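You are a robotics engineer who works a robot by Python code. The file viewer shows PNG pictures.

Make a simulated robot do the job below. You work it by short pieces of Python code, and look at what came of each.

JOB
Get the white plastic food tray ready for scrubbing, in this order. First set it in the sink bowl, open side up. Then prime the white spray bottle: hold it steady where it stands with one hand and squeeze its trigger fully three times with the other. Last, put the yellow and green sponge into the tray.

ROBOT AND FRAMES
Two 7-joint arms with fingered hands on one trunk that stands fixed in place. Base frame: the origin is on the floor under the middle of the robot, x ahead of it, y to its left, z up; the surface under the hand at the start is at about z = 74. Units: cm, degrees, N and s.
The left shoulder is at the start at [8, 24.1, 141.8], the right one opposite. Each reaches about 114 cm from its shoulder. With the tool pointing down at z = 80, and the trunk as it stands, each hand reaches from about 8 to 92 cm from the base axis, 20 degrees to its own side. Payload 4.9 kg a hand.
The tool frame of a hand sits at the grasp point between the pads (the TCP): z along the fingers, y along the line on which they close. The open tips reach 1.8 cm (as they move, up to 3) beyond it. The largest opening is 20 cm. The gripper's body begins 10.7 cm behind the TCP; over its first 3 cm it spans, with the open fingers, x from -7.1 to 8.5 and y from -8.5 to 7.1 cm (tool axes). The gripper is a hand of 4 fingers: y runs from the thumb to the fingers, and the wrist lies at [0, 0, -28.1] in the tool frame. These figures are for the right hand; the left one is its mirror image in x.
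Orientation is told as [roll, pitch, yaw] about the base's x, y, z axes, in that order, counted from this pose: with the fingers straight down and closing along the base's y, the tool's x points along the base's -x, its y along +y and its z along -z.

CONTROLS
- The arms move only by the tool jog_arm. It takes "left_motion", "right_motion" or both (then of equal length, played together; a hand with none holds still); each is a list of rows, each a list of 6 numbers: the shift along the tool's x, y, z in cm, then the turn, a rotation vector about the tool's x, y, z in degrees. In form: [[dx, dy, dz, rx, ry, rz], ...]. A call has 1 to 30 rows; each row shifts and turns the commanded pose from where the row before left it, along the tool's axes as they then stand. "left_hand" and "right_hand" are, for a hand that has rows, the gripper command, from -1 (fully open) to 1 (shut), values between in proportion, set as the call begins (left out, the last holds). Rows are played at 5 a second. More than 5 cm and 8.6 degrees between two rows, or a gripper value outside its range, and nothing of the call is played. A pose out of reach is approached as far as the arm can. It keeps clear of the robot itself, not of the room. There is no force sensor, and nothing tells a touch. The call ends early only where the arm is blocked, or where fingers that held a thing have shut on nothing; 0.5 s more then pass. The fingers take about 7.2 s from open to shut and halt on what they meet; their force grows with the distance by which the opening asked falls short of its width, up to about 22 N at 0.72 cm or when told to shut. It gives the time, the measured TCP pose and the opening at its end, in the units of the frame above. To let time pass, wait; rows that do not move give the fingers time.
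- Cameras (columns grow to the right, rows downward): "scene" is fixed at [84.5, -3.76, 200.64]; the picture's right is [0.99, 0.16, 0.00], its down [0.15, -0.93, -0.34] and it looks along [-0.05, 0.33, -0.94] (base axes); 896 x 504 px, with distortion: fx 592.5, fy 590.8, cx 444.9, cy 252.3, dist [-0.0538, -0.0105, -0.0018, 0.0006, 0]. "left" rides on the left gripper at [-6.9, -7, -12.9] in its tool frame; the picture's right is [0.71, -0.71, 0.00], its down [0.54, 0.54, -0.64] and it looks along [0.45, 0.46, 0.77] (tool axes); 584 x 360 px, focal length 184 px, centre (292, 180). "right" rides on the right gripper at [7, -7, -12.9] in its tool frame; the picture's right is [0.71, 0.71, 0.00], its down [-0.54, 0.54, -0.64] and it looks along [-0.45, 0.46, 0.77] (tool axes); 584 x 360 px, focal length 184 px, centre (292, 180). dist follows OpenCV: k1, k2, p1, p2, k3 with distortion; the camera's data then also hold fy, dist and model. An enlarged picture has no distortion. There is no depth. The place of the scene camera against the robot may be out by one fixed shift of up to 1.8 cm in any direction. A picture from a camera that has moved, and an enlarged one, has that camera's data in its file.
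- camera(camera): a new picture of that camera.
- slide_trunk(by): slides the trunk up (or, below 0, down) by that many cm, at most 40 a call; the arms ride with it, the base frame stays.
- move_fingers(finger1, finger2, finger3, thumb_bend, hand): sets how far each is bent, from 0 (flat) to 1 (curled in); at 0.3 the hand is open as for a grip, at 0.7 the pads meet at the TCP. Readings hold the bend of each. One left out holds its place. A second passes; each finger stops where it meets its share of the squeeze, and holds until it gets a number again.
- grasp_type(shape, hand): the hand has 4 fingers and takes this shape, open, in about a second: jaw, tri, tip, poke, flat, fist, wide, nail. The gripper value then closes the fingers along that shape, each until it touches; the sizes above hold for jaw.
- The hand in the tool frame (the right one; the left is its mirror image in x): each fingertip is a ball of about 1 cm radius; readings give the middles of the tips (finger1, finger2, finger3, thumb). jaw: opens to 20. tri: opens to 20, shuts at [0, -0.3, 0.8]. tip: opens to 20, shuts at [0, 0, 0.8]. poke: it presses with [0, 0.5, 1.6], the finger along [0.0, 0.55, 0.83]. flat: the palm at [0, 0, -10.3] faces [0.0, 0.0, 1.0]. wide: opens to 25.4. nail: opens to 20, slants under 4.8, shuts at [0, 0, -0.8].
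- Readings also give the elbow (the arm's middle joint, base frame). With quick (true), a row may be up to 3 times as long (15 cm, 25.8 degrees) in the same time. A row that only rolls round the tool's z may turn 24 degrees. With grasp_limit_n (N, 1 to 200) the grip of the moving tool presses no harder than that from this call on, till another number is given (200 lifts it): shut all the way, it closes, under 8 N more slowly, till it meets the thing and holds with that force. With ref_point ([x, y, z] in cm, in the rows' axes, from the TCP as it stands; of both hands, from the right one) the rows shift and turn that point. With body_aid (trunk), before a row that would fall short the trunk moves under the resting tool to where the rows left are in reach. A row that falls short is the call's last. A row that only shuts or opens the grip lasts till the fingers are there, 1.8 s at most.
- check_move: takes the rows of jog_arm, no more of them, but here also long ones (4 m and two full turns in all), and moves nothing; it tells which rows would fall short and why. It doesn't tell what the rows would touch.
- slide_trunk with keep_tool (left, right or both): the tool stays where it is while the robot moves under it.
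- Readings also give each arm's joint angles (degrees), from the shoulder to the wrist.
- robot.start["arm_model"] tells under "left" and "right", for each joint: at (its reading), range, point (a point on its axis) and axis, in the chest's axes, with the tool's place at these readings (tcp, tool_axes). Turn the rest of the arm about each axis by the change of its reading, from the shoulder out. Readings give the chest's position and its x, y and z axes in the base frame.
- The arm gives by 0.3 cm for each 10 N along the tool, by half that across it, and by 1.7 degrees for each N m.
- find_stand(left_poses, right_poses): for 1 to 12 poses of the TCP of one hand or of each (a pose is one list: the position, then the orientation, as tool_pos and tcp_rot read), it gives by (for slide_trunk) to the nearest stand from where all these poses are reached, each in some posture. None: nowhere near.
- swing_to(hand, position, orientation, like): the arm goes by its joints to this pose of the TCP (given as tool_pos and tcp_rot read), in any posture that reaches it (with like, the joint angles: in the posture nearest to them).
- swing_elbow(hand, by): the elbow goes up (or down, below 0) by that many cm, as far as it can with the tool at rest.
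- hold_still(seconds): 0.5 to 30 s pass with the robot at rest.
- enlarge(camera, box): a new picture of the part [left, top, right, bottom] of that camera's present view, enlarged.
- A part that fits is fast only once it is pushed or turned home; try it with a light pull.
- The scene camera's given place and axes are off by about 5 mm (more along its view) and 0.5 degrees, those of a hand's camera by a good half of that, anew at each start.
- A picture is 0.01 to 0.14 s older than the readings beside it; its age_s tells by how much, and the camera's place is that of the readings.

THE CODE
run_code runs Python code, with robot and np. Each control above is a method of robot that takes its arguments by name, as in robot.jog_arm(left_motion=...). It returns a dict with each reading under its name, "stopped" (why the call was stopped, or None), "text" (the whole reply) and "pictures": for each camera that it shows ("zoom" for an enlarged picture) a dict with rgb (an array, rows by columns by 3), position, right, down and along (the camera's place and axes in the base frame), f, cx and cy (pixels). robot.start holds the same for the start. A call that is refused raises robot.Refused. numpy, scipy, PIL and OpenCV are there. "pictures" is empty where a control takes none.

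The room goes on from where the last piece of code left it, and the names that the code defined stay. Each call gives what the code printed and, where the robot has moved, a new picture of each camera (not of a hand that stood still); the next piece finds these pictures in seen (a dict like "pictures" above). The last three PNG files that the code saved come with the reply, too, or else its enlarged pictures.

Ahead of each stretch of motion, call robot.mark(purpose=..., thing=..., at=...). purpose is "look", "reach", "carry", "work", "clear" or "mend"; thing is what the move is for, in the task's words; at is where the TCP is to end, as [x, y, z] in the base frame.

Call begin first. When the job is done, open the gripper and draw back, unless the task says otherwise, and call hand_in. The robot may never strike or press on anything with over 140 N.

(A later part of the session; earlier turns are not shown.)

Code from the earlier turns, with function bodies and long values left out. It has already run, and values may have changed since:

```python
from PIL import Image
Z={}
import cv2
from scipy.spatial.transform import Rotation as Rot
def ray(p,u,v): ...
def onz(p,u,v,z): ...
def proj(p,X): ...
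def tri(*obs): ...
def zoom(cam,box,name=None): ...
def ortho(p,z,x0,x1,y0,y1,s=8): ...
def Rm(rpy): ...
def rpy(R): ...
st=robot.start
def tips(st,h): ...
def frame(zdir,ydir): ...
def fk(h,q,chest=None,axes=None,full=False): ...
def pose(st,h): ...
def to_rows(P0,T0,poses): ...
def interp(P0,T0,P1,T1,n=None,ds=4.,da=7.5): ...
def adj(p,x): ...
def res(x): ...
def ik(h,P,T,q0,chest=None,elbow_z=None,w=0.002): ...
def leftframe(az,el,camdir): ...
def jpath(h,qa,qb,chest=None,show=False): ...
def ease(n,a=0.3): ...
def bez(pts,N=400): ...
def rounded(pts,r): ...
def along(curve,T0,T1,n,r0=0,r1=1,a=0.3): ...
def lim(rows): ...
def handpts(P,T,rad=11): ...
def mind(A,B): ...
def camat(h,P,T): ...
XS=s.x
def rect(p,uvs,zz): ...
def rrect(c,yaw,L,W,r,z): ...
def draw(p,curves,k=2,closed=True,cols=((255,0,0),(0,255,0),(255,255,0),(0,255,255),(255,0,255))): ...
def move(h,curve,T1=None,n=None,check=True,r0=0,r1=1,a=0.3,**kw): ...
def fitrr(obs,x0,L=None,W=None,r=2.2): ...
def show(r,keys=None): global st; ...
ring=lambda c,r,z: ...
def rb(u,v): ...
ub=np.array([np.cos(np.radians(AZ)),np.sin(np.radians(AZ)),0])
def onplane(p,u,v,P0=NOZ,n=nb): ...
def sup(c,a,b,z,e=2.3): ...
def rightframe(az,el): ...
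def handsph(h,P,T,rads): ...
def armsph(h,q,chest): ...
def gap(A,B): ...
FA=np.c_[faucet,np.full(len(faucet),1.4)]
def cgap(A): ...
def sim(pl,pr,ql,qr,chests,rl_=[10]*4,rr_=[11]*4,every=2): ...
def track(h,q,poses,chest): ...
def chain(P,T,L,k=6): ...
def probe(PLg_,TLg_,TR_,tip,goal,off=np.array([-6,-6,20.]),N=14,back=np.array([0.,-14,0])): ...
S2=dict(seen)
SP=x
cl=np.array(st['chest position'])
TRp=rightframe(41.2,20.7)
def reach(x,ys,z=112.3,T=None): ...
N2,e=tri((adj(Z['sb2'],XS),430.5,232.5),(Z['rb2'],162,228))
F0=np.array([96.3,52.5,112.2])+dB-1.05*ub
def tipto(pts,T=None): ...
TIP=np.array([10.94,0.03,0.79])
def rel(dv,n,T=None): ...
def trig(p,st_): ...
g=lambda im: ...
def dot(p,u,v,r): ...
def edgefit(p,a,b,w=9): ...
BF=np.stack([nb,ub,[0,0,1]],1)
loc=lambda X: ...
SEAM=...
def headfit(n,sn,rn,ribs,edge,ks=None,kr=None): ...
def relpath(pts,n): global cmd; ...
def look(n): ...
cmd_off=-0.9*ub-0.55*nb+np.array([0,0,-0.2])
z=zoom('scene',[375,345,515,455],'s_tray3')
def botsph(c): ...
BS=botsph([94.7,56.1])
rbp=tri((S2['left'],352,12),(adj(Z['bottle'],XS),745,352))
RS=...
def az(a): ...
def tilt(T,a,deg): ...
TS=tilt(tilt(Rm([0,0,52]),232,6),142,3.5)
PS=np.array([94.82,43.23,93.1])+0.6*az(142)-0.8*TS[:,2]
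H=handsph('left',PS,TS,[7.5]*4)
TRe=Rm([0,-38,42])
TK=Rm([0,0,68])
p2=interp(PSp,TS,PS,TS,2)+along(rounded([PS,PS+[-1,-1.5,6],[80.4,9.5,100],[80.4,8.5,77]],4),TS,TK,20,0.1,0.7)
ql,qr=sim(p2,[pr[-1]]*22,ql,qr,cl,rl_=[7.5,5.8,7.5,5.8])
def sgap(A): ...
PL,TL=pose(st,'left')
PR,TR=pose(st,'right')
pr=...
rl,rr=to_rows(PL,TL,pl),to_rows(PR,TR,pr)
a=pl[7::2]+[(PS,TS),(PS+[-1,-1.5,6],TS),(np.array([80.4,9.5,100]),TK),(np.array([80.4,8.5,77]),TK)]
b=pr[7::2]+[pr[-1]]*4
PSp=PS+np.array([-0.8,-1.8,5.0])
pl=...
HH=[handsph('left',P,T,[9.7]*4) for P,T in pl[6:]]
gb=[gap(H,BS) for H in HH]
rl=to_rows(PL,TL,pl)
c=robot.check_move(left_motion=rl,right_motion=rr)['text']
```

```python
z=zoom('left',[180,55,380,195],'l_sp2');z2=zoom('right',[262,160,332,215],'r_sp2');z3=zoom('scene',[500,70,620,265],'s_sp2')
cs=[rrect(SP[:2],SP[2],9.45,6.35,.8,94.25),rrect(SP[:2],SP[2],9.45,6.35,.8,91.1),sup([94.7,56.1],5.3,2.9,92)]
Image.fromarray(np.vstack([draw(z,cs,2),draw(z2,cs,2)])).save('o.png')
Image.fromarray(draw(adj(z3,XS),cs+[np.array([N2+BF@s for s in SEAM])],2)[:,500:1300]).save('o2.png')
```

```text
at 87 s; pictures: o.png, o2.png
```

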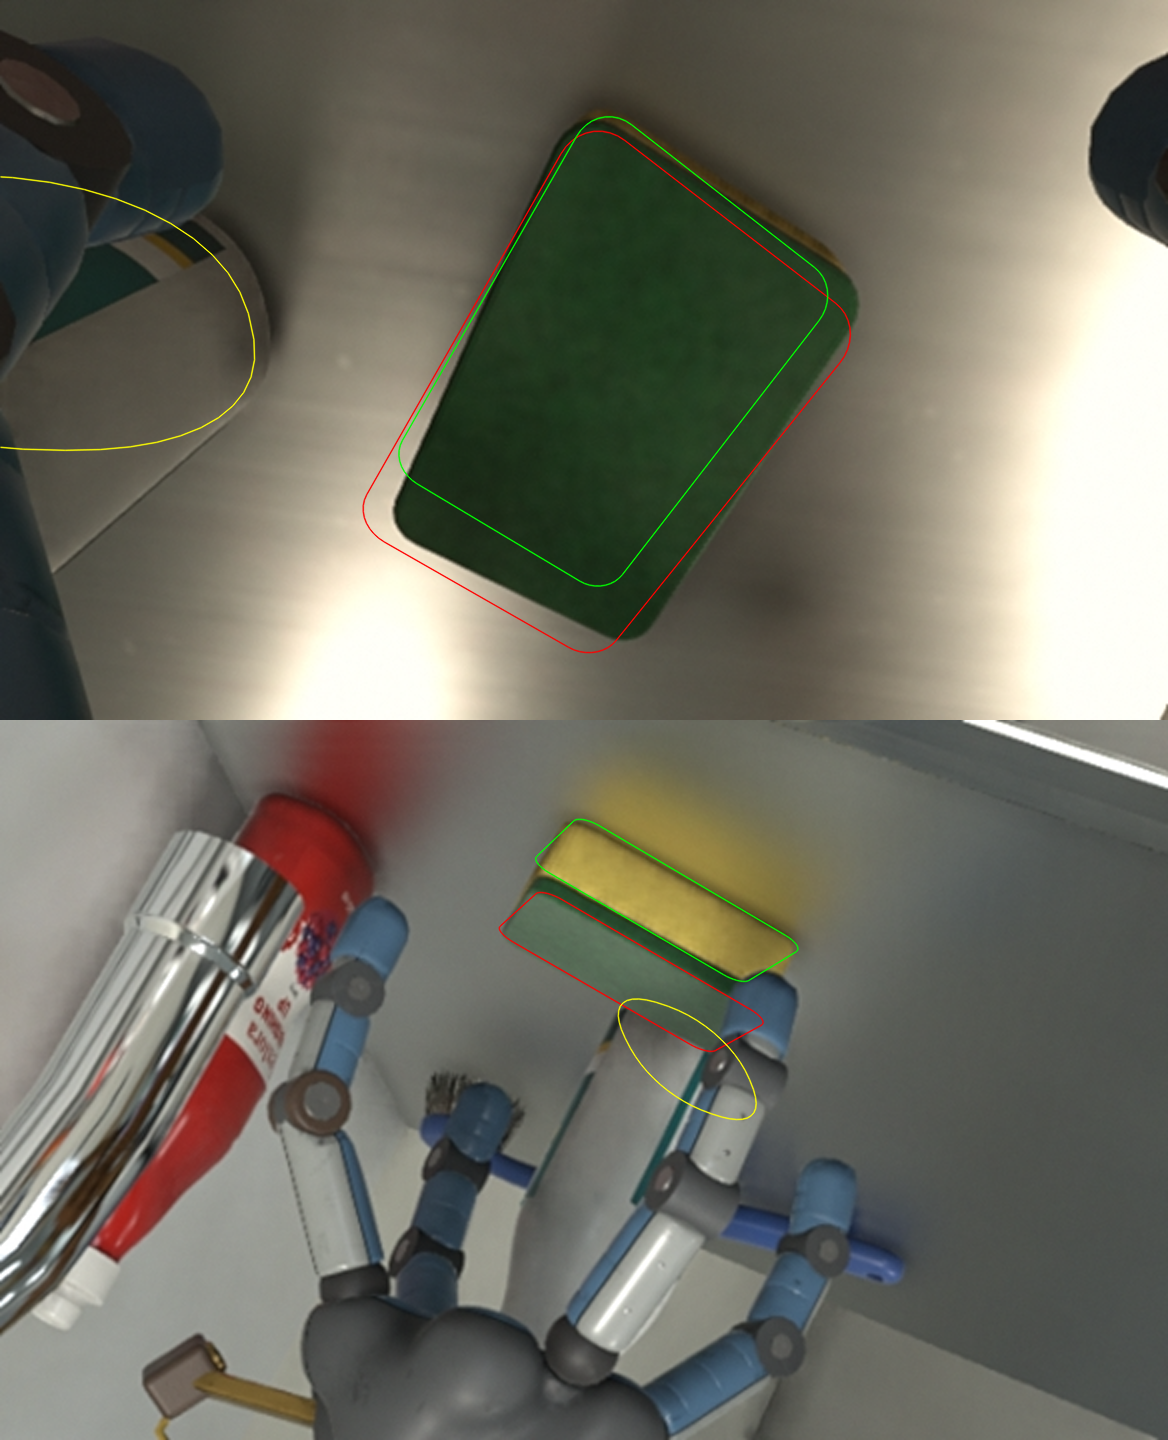

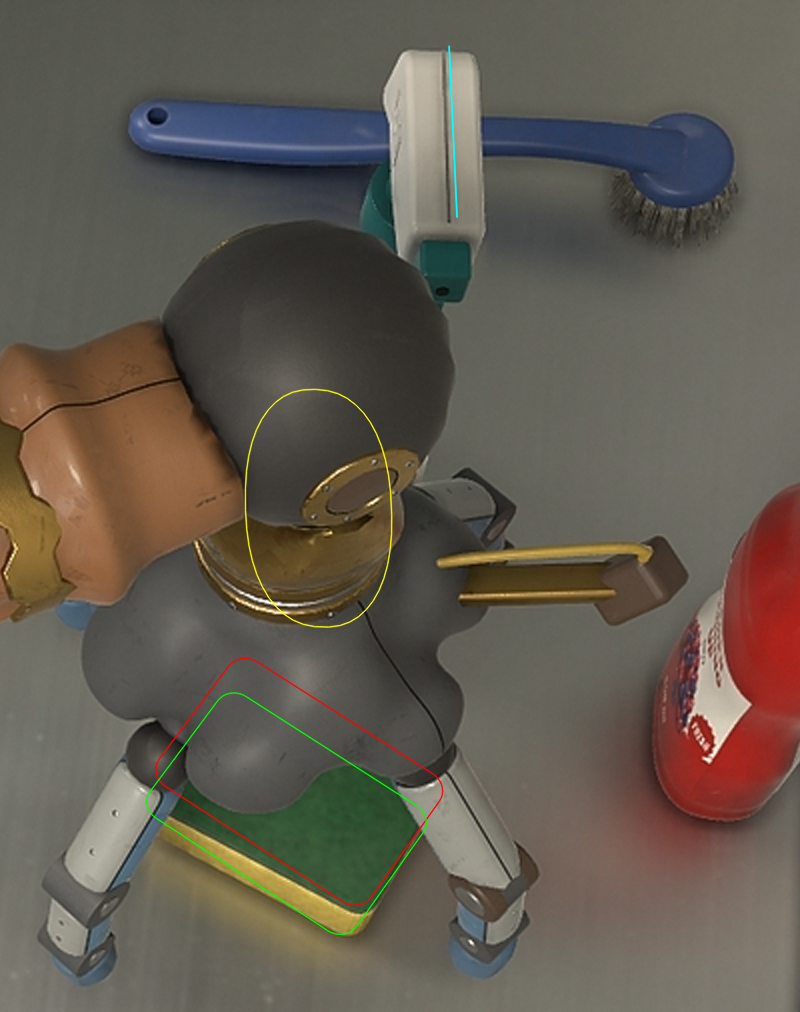

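```python
ob=[(Z['l_sp2'],[(u/2,v/2) for u,v in [(553,150),(478,317),(400,490),(425,549),(515,593),(600,634),(660,615),(757,470),(850,333),(620,130),(730,200),(835,268)]],1)]
x,f=fitrr(ob,[95,43,-24,94.25],9.45,6.35,r=0.8);print(x,f);SP2=x
BS=botsph([94.55,55.9])
def sgap(A):
    q=np.abs((A[:,:3]-[SP2[0],SP2[1],92.7])@Rot.from_euler('z',SP2[2],degrees=True).as_matrix())-[4.72-.6,3.18-.6,1.6-.6]
    return float((np.linalg.norm(np.maximum(q,0),axis=1)-.6-A[:,3]).min().round(1))
for yaw in (52,55,58,61):
    TS=tilt(tilt(Rm([0,0,yaw]),yaw+180,5.5),yaw+90,3.5);PS=np.array([x[0],x[1],93.15])+0.4*az(yaw+90)+0.3*az(yaw+180)-0.8*TS[:,2]
    H=handsph('left',PS,TS,[7.5]*4);print(yaw,PS,np.linalg.norm(PS-28.07*TS[:,2]-[8,24.3,112.2]).round(1),'bottle',gap(H,BS),'red',gap(H,RS),'ctr',cgap(H),'sponge',sgap(H))
yaw=55
TS=tilt(tilt(Rm([0,0,yaw]),yaw+180,5.5),yaw+90,3.5);PS=np.array([x[0],x[1],93.15])+0.4*az(yaw+90)+0.3*az(yaw+180)-0.8*TS[:,2]
H=handsph('left',PS,TS,[7.5]*4);assert gap(H,BS)>0.8 and sgap(H)>0.5 and abs(x[3]-94.25)<0.4
PL,TL=pose(st,'left')
robot.mark(purpose='reach',thing='yellow and green sponge',at=[round(float(v),1) for v in PS])
move('left',bez([PL,PS+[0,0,3],PS]),TS,n=8,left_hand=-0.3,grasp_limit_n=8)
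print(tips(st,'left'))
```

```text
[ 94.98  42.89 -22.14  93.9 ] [ 0.04  0.03  0.02 -0.03 -0.02 -0.01  0.04  0.02  0.03 -0.01 -0.02 -0.03]
52 [94.39 42.87 93.94] 85.8 bottle 1.6 red 5.2 ctr 0.6 sponge 1.0
55 [94.39 42.84 93.94] 85.8 bottle 1.2 red 5.1 ctr 0.6 sponge 1.1
58 [94.4  42.81 93.94] 85.8 bottle 0.8 red 5.0 ctr 0.6 sponge 1.2
61 [94.4  42.78 93.94] 85.9 bottle 0.4 red 5.0 ctr 0.6 sponge 1.2
lim (np.float64(0.9), np.float64(0.49))
stopped: None t 88.6
left [94.6, 42.89, 93.89] [-3.5, -5.7, 55.1] open 12.96 [0.44, 0.44, 0.44, 0.44] 
   tips [[-7.45, 0.01, 0.79], [-0.04, 7.34, 0.71], [7.43, 0.06, 0.79], [-0.02, -7.52, 0.84]] 
   q [-2.3, 97.4, 91.5, 29.6, -94.3, -88.7, 117.4] elbow [52.53, 26.15, 117.68]
right [76.26, -22.07, 118.7] [0.1, -38.0, 42.1] open 19.98 [0.3, 0.3, 0.3, 0.3] 
   tips [[10.97, 0.06, 0.89], [0.01, 10.82, 0.81], [-10.85, 0.06, 0.87], [0.02, -10.96, 0.77]] 
   q [54.8, 98.1, -59.4, 98.3, 99.4, -80.7, -83.7] elbow [36.1, -57.81, 120.49]
chest [0.62, -0.02, 112.3]
[[ 98.92  49.01  93.84]
 [ 88.72  47.18  92.74]
 [ 90.41  36.9   92.36]
 [100.83  38.61  93.51]]
at 89 s; pictures: scene, left
```

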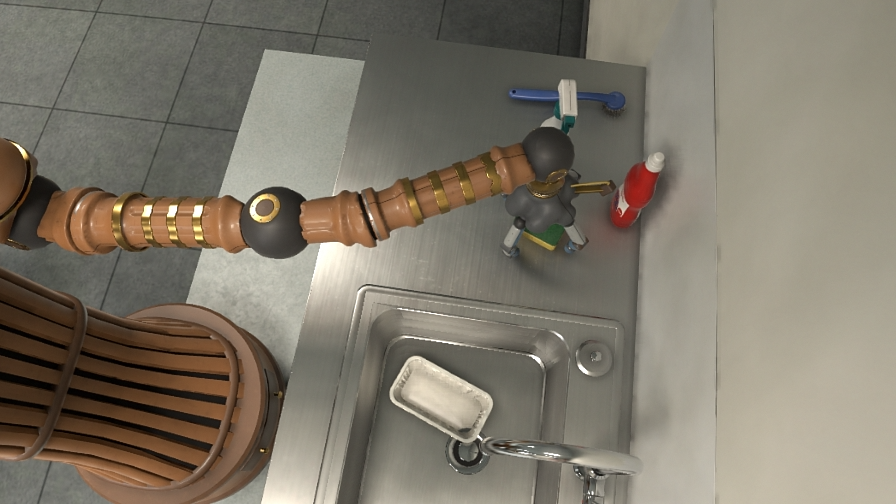

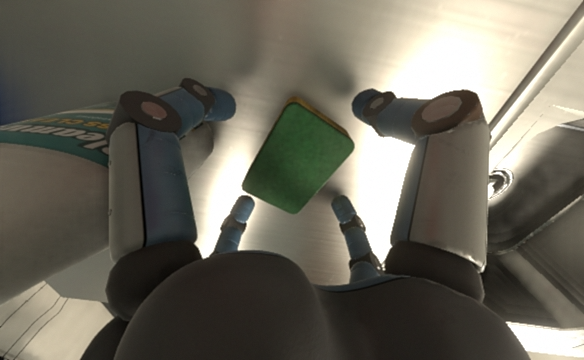

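```python
z=zoom('left',[200,80,400,230],'l_sp3');z2=zoom('right',[275,158,330,200],'r_sp3')
cs=[rrect(SP2[:2],SP2[2],9.45,6.35,.8,93.9),rrect(SP2[:2],SP2[2],9.45,6.35,.8,90.9)]
im=draw(z2,cs,2)
for X in tips(st,'left'):
    uv=proj(z2,X)[0]*2;cv2.circle(im,(int(uv[0]),int(uv[1])),int(2*z2['f']/((X-z2['position'])@z2['along'])),(255,255,0),1)
Image.fromarray(np.vstack([draw(z,cs,2),im])).save('o.png')
```

```text
at 89 s; pictures: o.png
```

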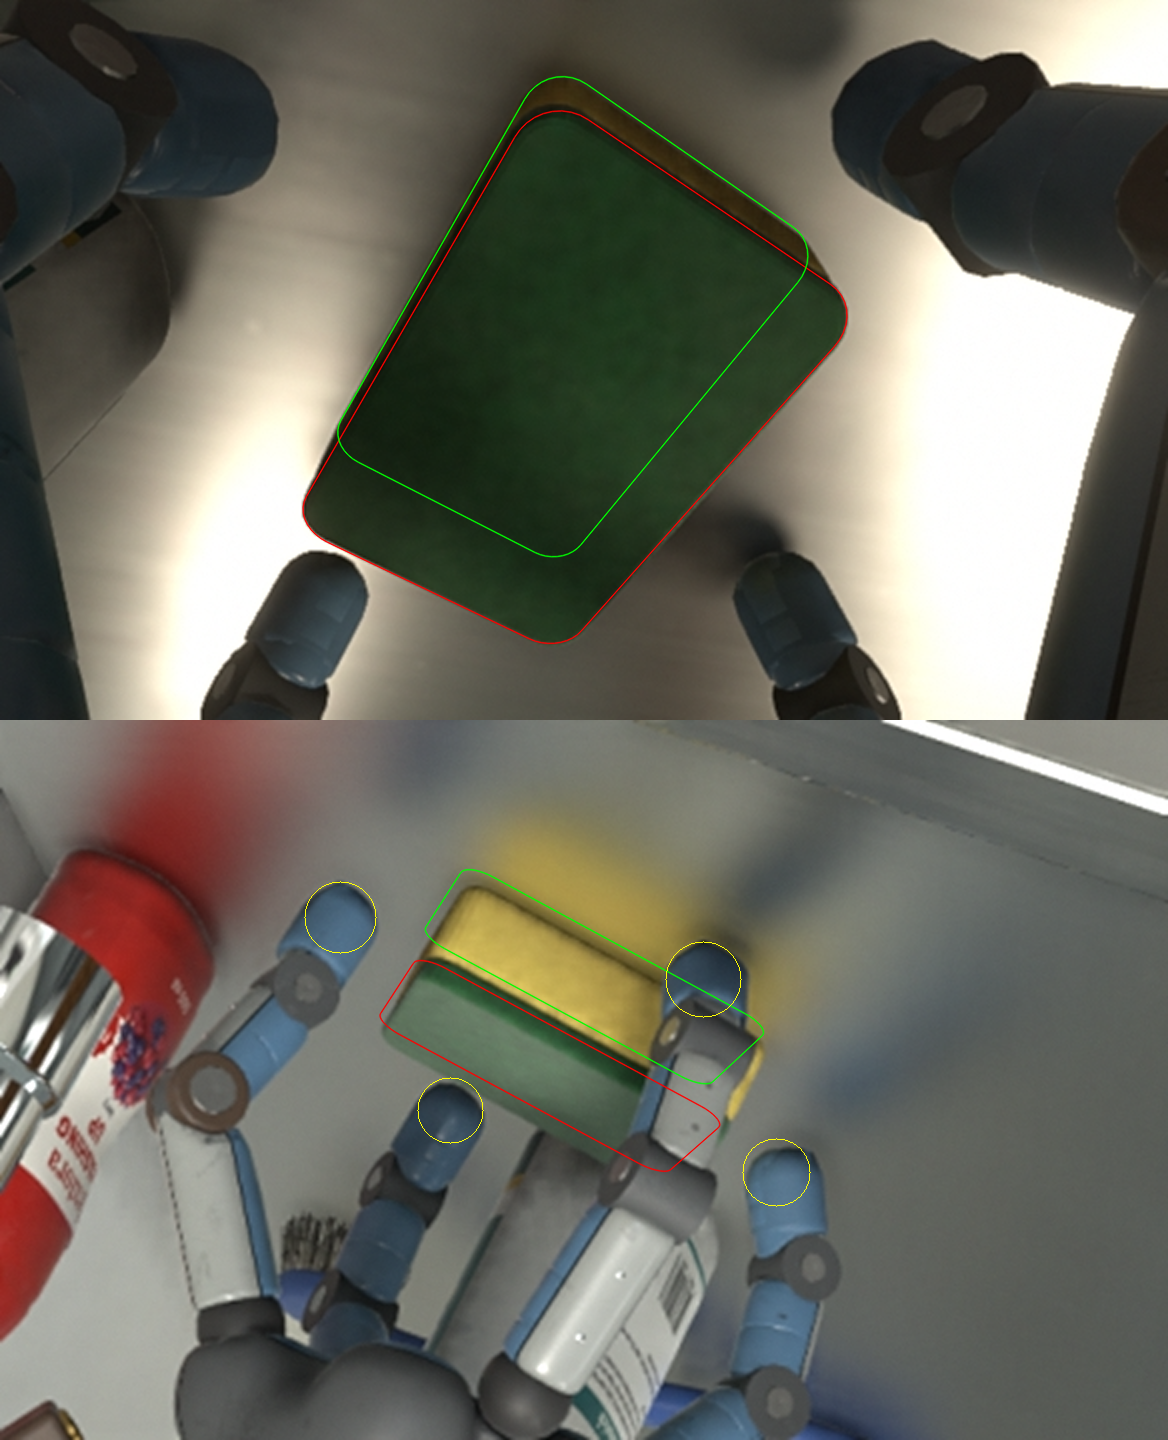

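```python
show(robot.move_fingers(finger2=0.55,thumb_bend=0.53,hand='left'),['left'])
show(robot.hold_still(seconds=0.8),['left'])
print(tips(st,'left'))
z=zoom('left',[200,80,400,230],'l_sp4');z2=zoom('right',[275,158,330,200],'r_sp4')
Image.fromarray(np.vstack([draw(z,cs[:1],2),draw(z2,[],2)])).save('o.png')
```

```text
stopped: None t 89.9
left [94.61, 42.88, 93.89] [-3.3, -5.9, 54.9] open 7.67 [0.44, 0.49, 0.44, 0.53] 
   tips [[-7.45, 0.01, 0.79], [0.03, 6.3, 0.83], [7.43, 0.06, 0.79], [0.01, -5.3, 0.81]] 
   q [-2.4, 97.4, 91.5, 29.6, -94.4, -88.6, 117.4] elbow [52.53, 26.15, 117.68]
chest [0.62, -0.02, 112.3]
stopped: None t 90.7
left [94.61, 42.88, 93.89] [-3.5, -5.8, 54.8] open 7.67 [0.44, 0.5, 0.44, 0.53] 
   tips [[-7.45, 0.01, 0.79], [-0.06, 5.87, 0.7], [7.43, 0.06, 0.79], [-0.02, -5.33, 0.94]] 
   q [-2.3, 97.4, 91.5, 29.6, -94.4, -88.6, 117.4] elbow [52.53, 26.15, 117.68]
chest [0.61, -0.02, 112.3]
[[98.96 48.98 93.86]
 [89.95 46.37 92.84]
 [90.39 36.91 92.35]
 [99.05 39.85 93.28]]
at 91 s; pictures: scene, left, o.png
```

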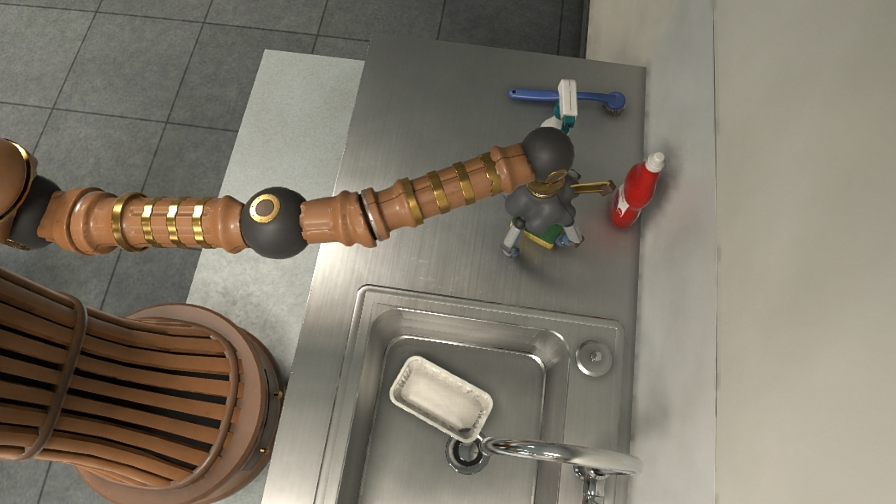

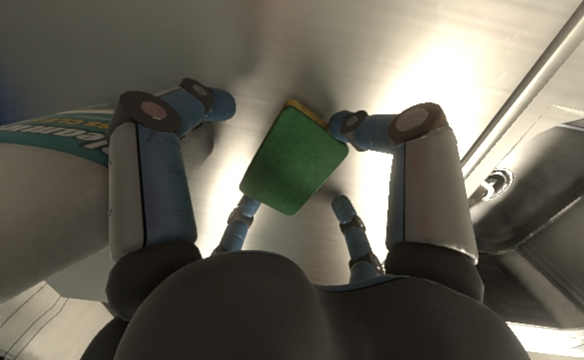

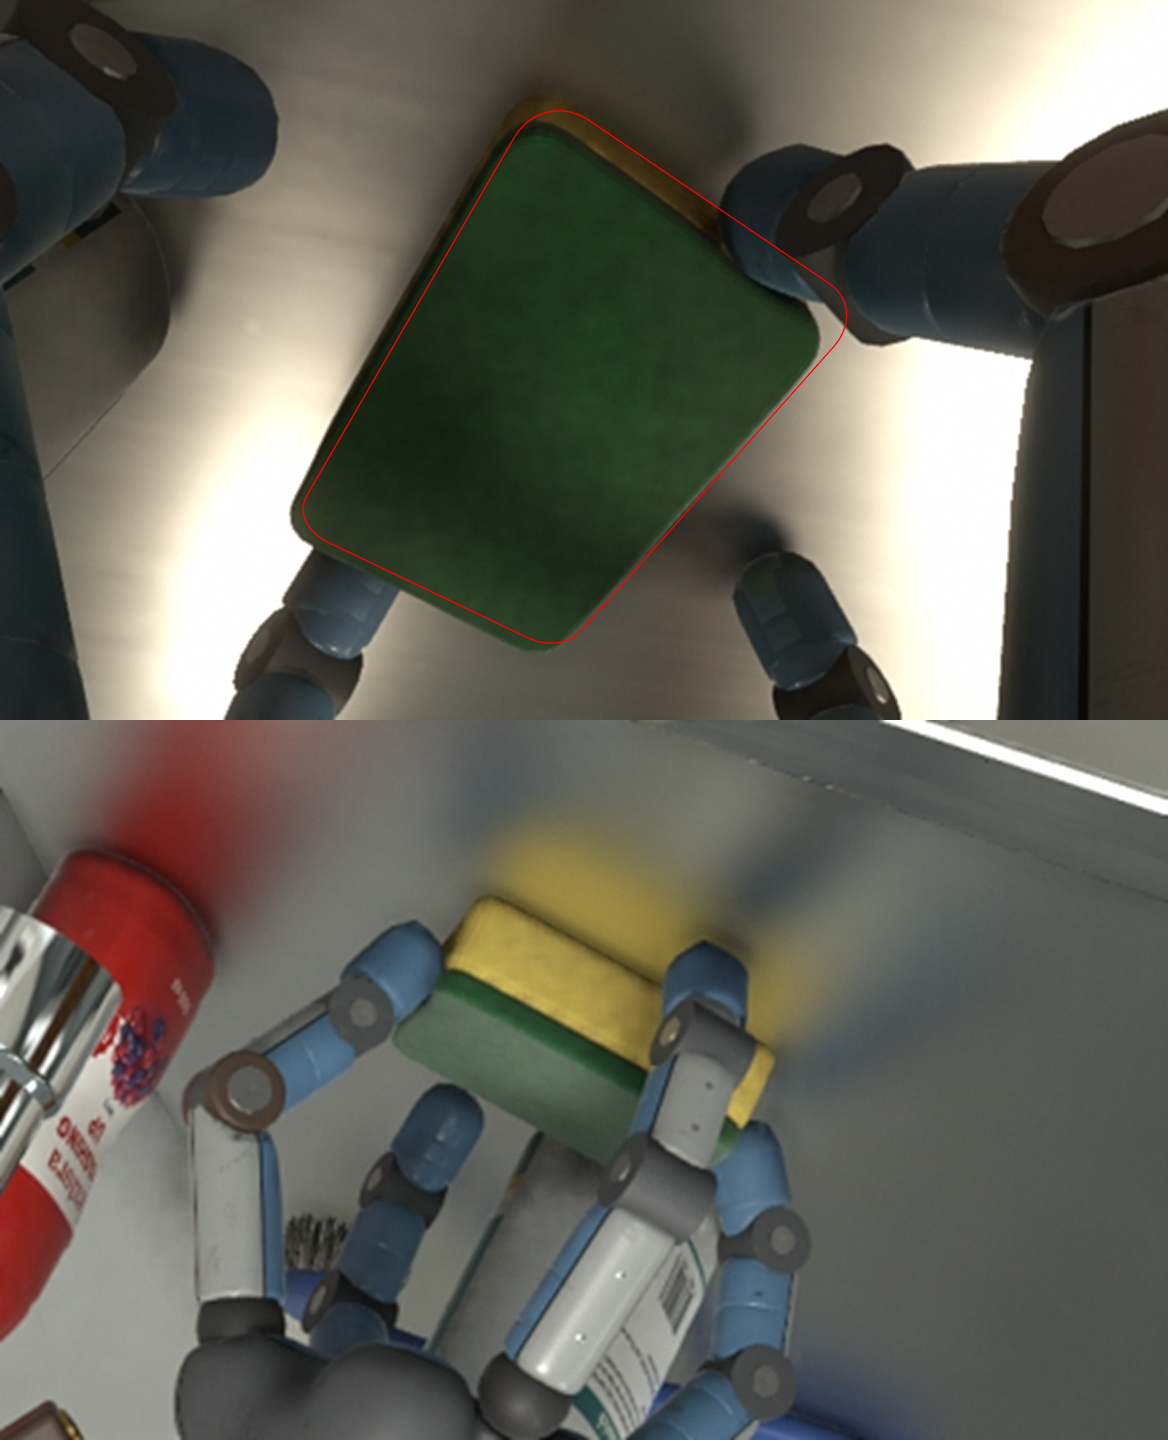

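```python
PL,TL=pose(st,'left');PL0,TL0=PL,TL
TK=tilt(tilt(Rm([0,0,58]),238,4),148,2.5)
PK=np.array([80.45,8.6,81.5])-TK@np.array([0,0.27,0.8])
curve=rounded([PL,PL+[-0.9,-1.2,4.8],[80.0,9.6,98.5],PK],[(3.5,5),(6,6)])
ps=along(curve,TL,TK,27,0.2,0.7,a=0.25)
HH=[handsph('left',P,T,[7.45,5.9,7.45,5.3]) for P,T in ps]
print([gap(H,BS) for H in HH[:8]],min(gap(H,FA) for H in HH));assert min(gap(H,FA) for H in HH)>3
robot.mark(purpose='carry',thing='yellow and green sponge',at=[80.5,8.4,77])
move('left',curve,TK,27,r0=0.2,r1=0.7,a=0.25)
z=zoom('left',[180,40,420,240],'l_sp5');z2=zoom('right',[305,55,405,145],'r_sp5')
PL,TL=pose(st,'left')
sp0=rrect([94.62,43.15],-22.8,9.45,6.35,.8,94.0);spn=(sp0-PL0)@TL0@TL.T+PL
cs=[spn,rrect([80.45,8.6],-20,19.6,10.75,2.2,77.2)]
Image.fromarray(np.vstack([draw(z,cs,2),draw(z2,cs,2)])).save('o.png')
```

```text
[1.4, 1.5, 1.6, 1.9, 2.8, 4.4, 6.4, 8.6] 4.8
lim (np.float64(2.55), np.float64(0.39))
stopped: None t 97.3
left [80.61, 8.19, 82.35] [-2.7, -4.0, 58.6] open 7.69 [0.44, 0.53, 0.44, 0.53] 
   tips [[-7.58, 0.0, 0.81], [-0.02, 5.18, 0.76], [7.43, 0.06, 0.79], [0.01, -5.43, 0.97]] 
   q [-50.7, 92.6, 95.3, 78.5, -93.1, -80.4, 120.9] elbow [39.35, -7.78, 113.45]
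right [76.27, -22.11, 118.69] [0.0, -38.0, 42.1] open 19.98 [0.3, 0.3, 0.3, 0.3] 
   tips [[10.97, 0.06, 0.89], [0.01, 10.82, 0.81], [-10.85, 0.06, 0.87], [0.02, -10.96, 0.77]] 
   q [54.6, 98.2, -59.4, 98.2, 99.3, -80.7, -83.6] elbow [36.35, -57.86, 120.9]
chest [0.55, -0.31, 112.25]
at 97 s; pictures: scene, left, o.png
```

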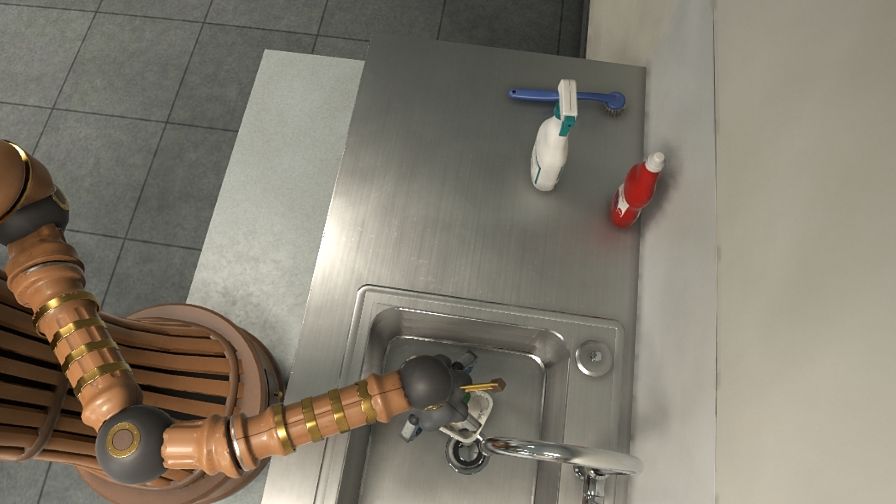

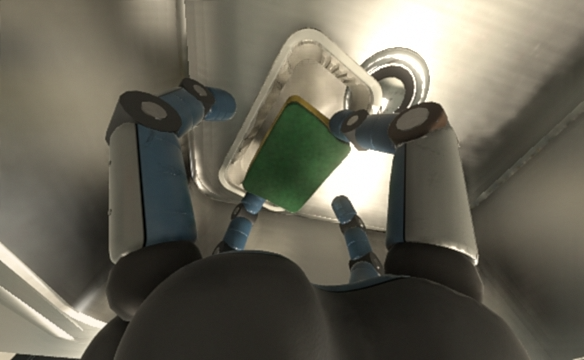

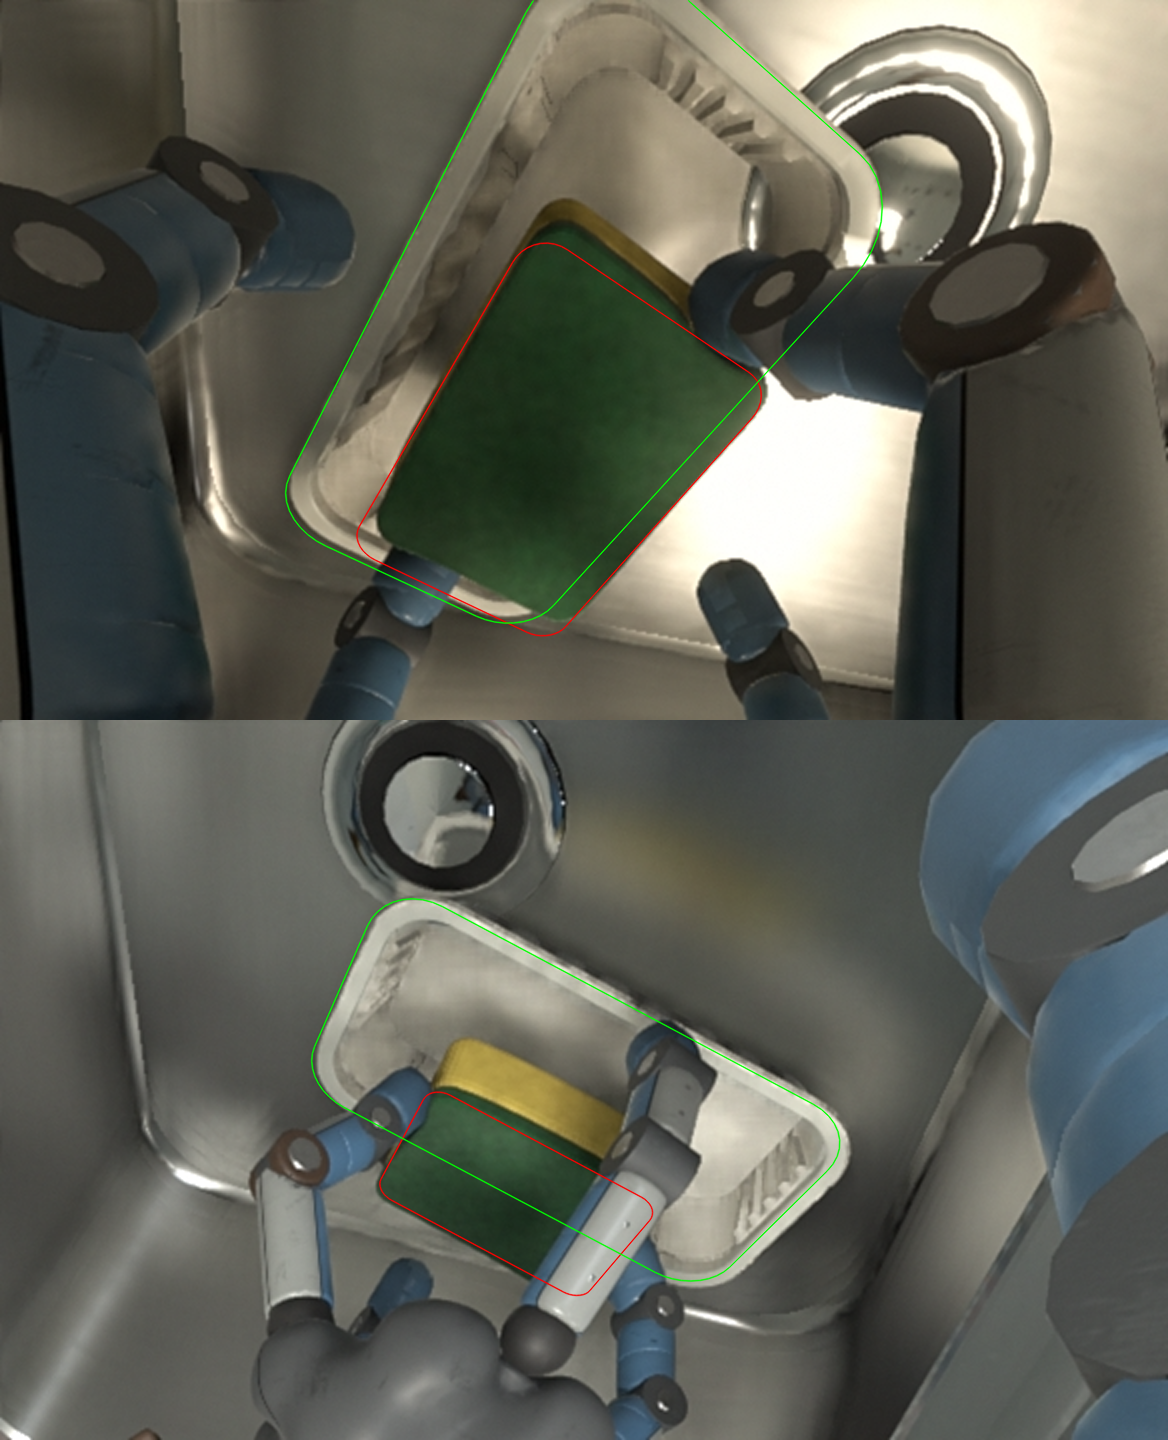

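```python
PL,TL=pose(st,'left');cS=spn.mean(0)+0.4*az(-20);print(cS)
d_=np.array([80.4,8.6,0])-[cS[0],cS[1],0];print(d_);assert np.linalg.norm(d_)<1
PE=np.array([PL[0]+d_[0],PL[1]+d_[1],77.0])
robot.mark(purpose='carry',thing='yellow and green sponge',at=[round(float(v),1) for v in PE])
move('left',bez([PL,PE+[0,0,4],PE]),None,6,check=False)
robot.mark(purpose='clear',thing='yellow and green sponge',at=[74,13,104])
show(robot.move_fingers(finger2=0.48,thumb_bend=0.475,hand='left'),['left'])
z=zoom('left',[180,40,420,240],'l_sp6');z2=zoom('right',[305,55,405,145],'r_sp6')
```

```text
[80.98  8.33 82.45]
[-0.58  0.27  0.  ]
lim (np.float64(1.25), np.float64(0.0))
stopped: None t 98.8
left [80.09, 8.6, 76.96] [-2.8, -4.0, 58.6] open 7.71 [0.44, 0.53, 0.44, 0.53] 
   tips [[-7.58, 0.0, 0.81], [0.11, 5.19, 0.77], [7.43, 0.06, 0.79], [0.01, -5.43, 0.97]] 
   q [-50.7, 89.6, 98.6, 79.2, -90.6, -76.5, 120.0] elbow [39.86, -7.95, 111.34]
right [76.27, -22.13, 118.69] [0.0, -38.0, 42.1] open 19.98 [0.3, 0.3, 0.3, 0.3] 
   tips [[10.97, 0.06, 0.89], [0.01, 10.82, 0.81], [-10.85, 0.06, 0.87], [0.02, -10.96, 0.77]] 
   q [54.7, 98.3, -59.6, 98.2, 99.4, -80.5, -83.7] elbow [36.64, -58.04, 120.69]
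chest [0.54, -0.28, 112.17]
stopped: None t 100.1
left [80.04, 8.57, 76.93] [-2.7, -4.0, 58.6] open 8.54 [0.44, 0.49, 0.44, 0.47] 
   tips [[-7.58, 0.0, 0.81], [-0.03, 6.12, 0.77], [7.43, 0.06, 0.79], [0.02, -6.67, 0.84]] 
   q [-50.7, 89.6, 98.6, 79.1, -90.6, -76.5, 120.0] elbow [39.56, -8.22, 111.52]
chest [0.56, -0.27, 112.16]
at 100 s; pictures: scene, left, 224_zoom.png, 225_zoom.png
```

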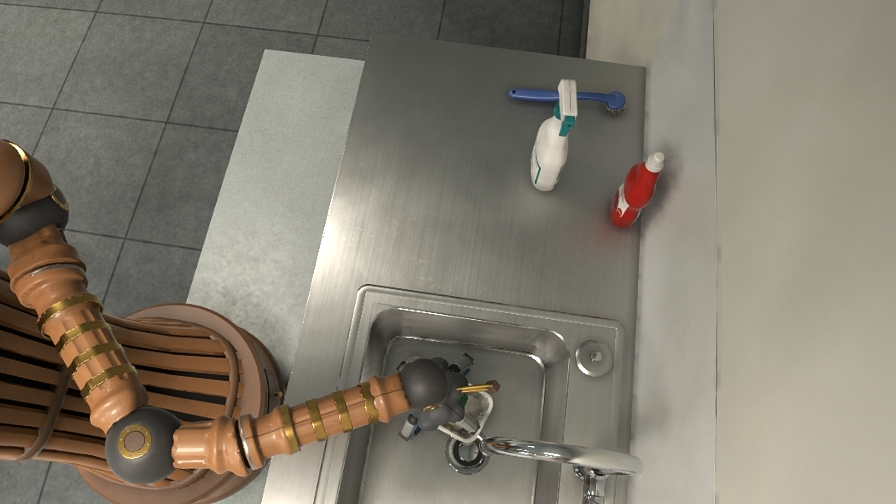

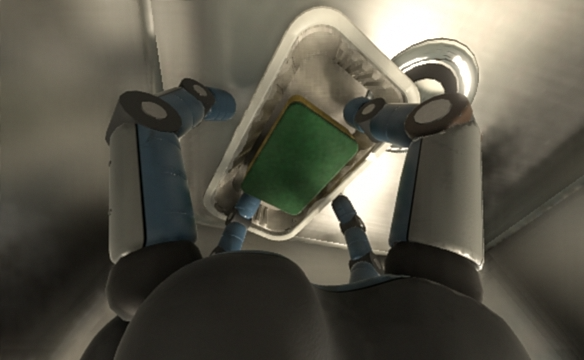

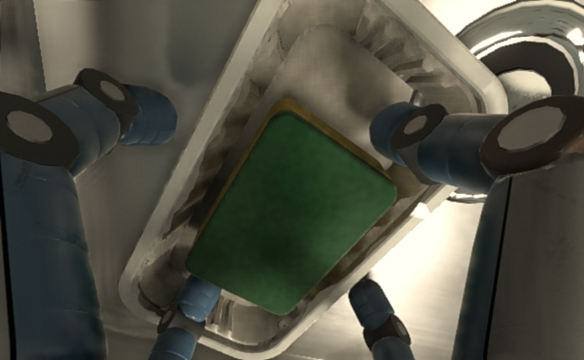

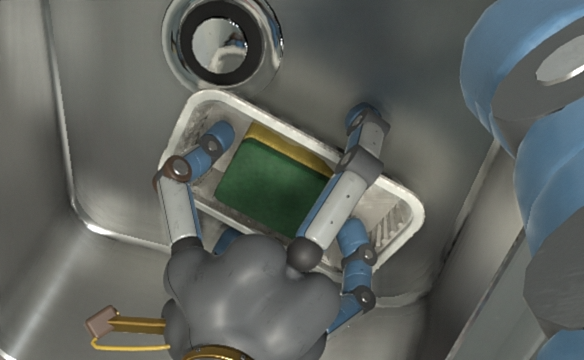

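```python
PL,TL=pose(st,'left')
cv_=rounded([PL,PL+[-0.4,0.3,24],[72,16,106]],[(7,7)])
L=np.r_[0,np.cumsum(np.linalg.norm(np.diff(cv_,axis=0),axis=1))]
w=np.array([1.1,2.1,2.8,3,3,3,3,3,3,3,2.7,2,1.2,.5]);s=np.cumsum(w)/w.sum()*L[-1]
ps=[(np.array([np.interp(k,L,cv_[:,i]) for i in range(3)]),TL) for k in s]
fg=min(gap(handsph('left',P,T,[11]*4),FA) for P,T in ps);print(fg);assert fg>3
rl=to_rows(PL,TL,ps);c=robot.check_move(left_motion=rl)['text'];assert c.startswith('every'),c
robot.mark(purpose='clear',thing='yellow and green sponge',at=[72,16,106])
show(robot.jog_arm(left_motion=rl,left_hand=-1))
zoom('right',[305,55,405,145],'fin_r');zoom('scene',[490,60,680,240],'fin_b');zoom('scene',[370,320,660,504],'fin_s')
```

```text
4.5
stopped: None t 103.2
left [71.89, 16.06, 106.16] [-2.8, -4.0, 58.6] open 19.97 [0.3, 0.3, 0.3, 0.3] 
   tips [[-10.93, 0.04, 0.76], [0.04, 10.98, 0.89], [11.03, -0.01, 0.81], [0.07, -11.01, 0.82]] 
   q [-55.0, 109.1, 81.0, 92.3, -107.9, -92.9, 108.4] elbow [35.31, -8.09, 127.53]
right [76.27, -22.12, 118.69] [0.0, -38.0, 42.1] open 19.98 [0.3, 0.3, 0.3, 0.3] 
   tips [[10.97, 0.06, 0.89], [0.01, 10.82, 0.81], [-10.85, 0.06, 0.87], [0.02, -10.96, 0.77]] 
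   q [54.7, 98.3, -59.6, 98.1, 99.4, -80.5, -83.7] elbow [36.64, -58.04, 120.69]
chest [0.53, -0.25, 112.14]
at 103 s; pictures: scene, left, 229_zoom.png, 230_zoom.png, 231_zoom.png
```

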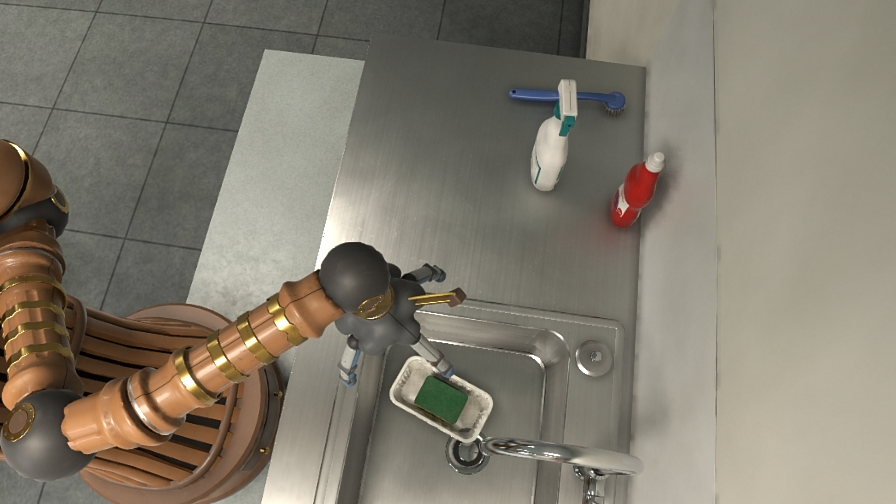

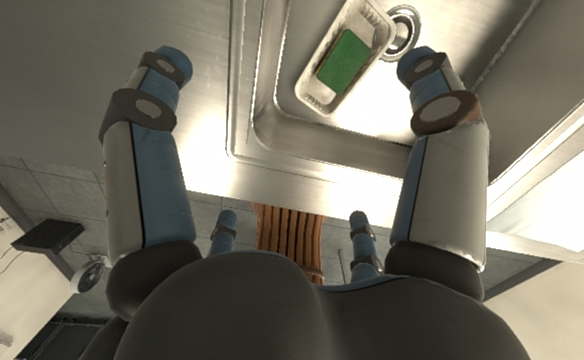

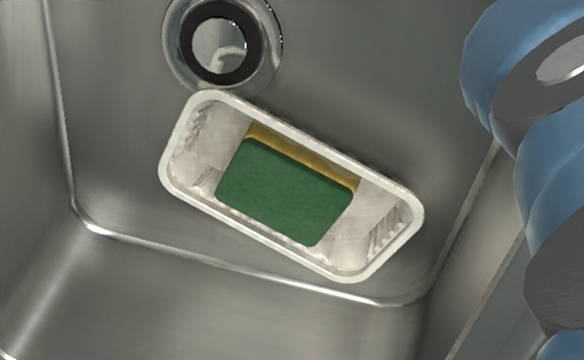

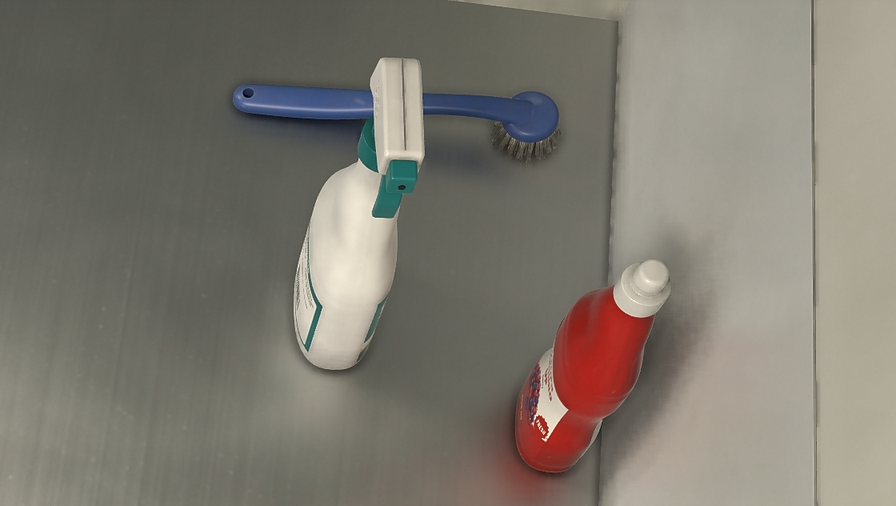

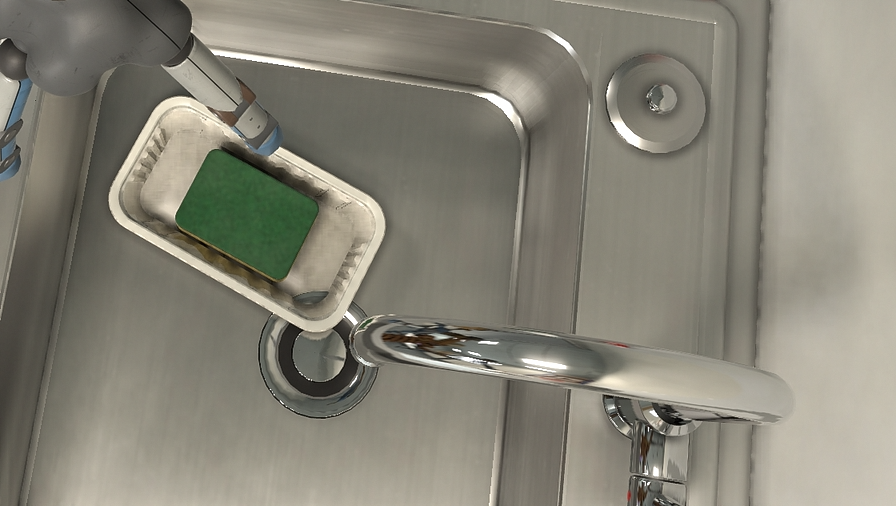

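Request:
hand_in()

```text
Handed in.
```

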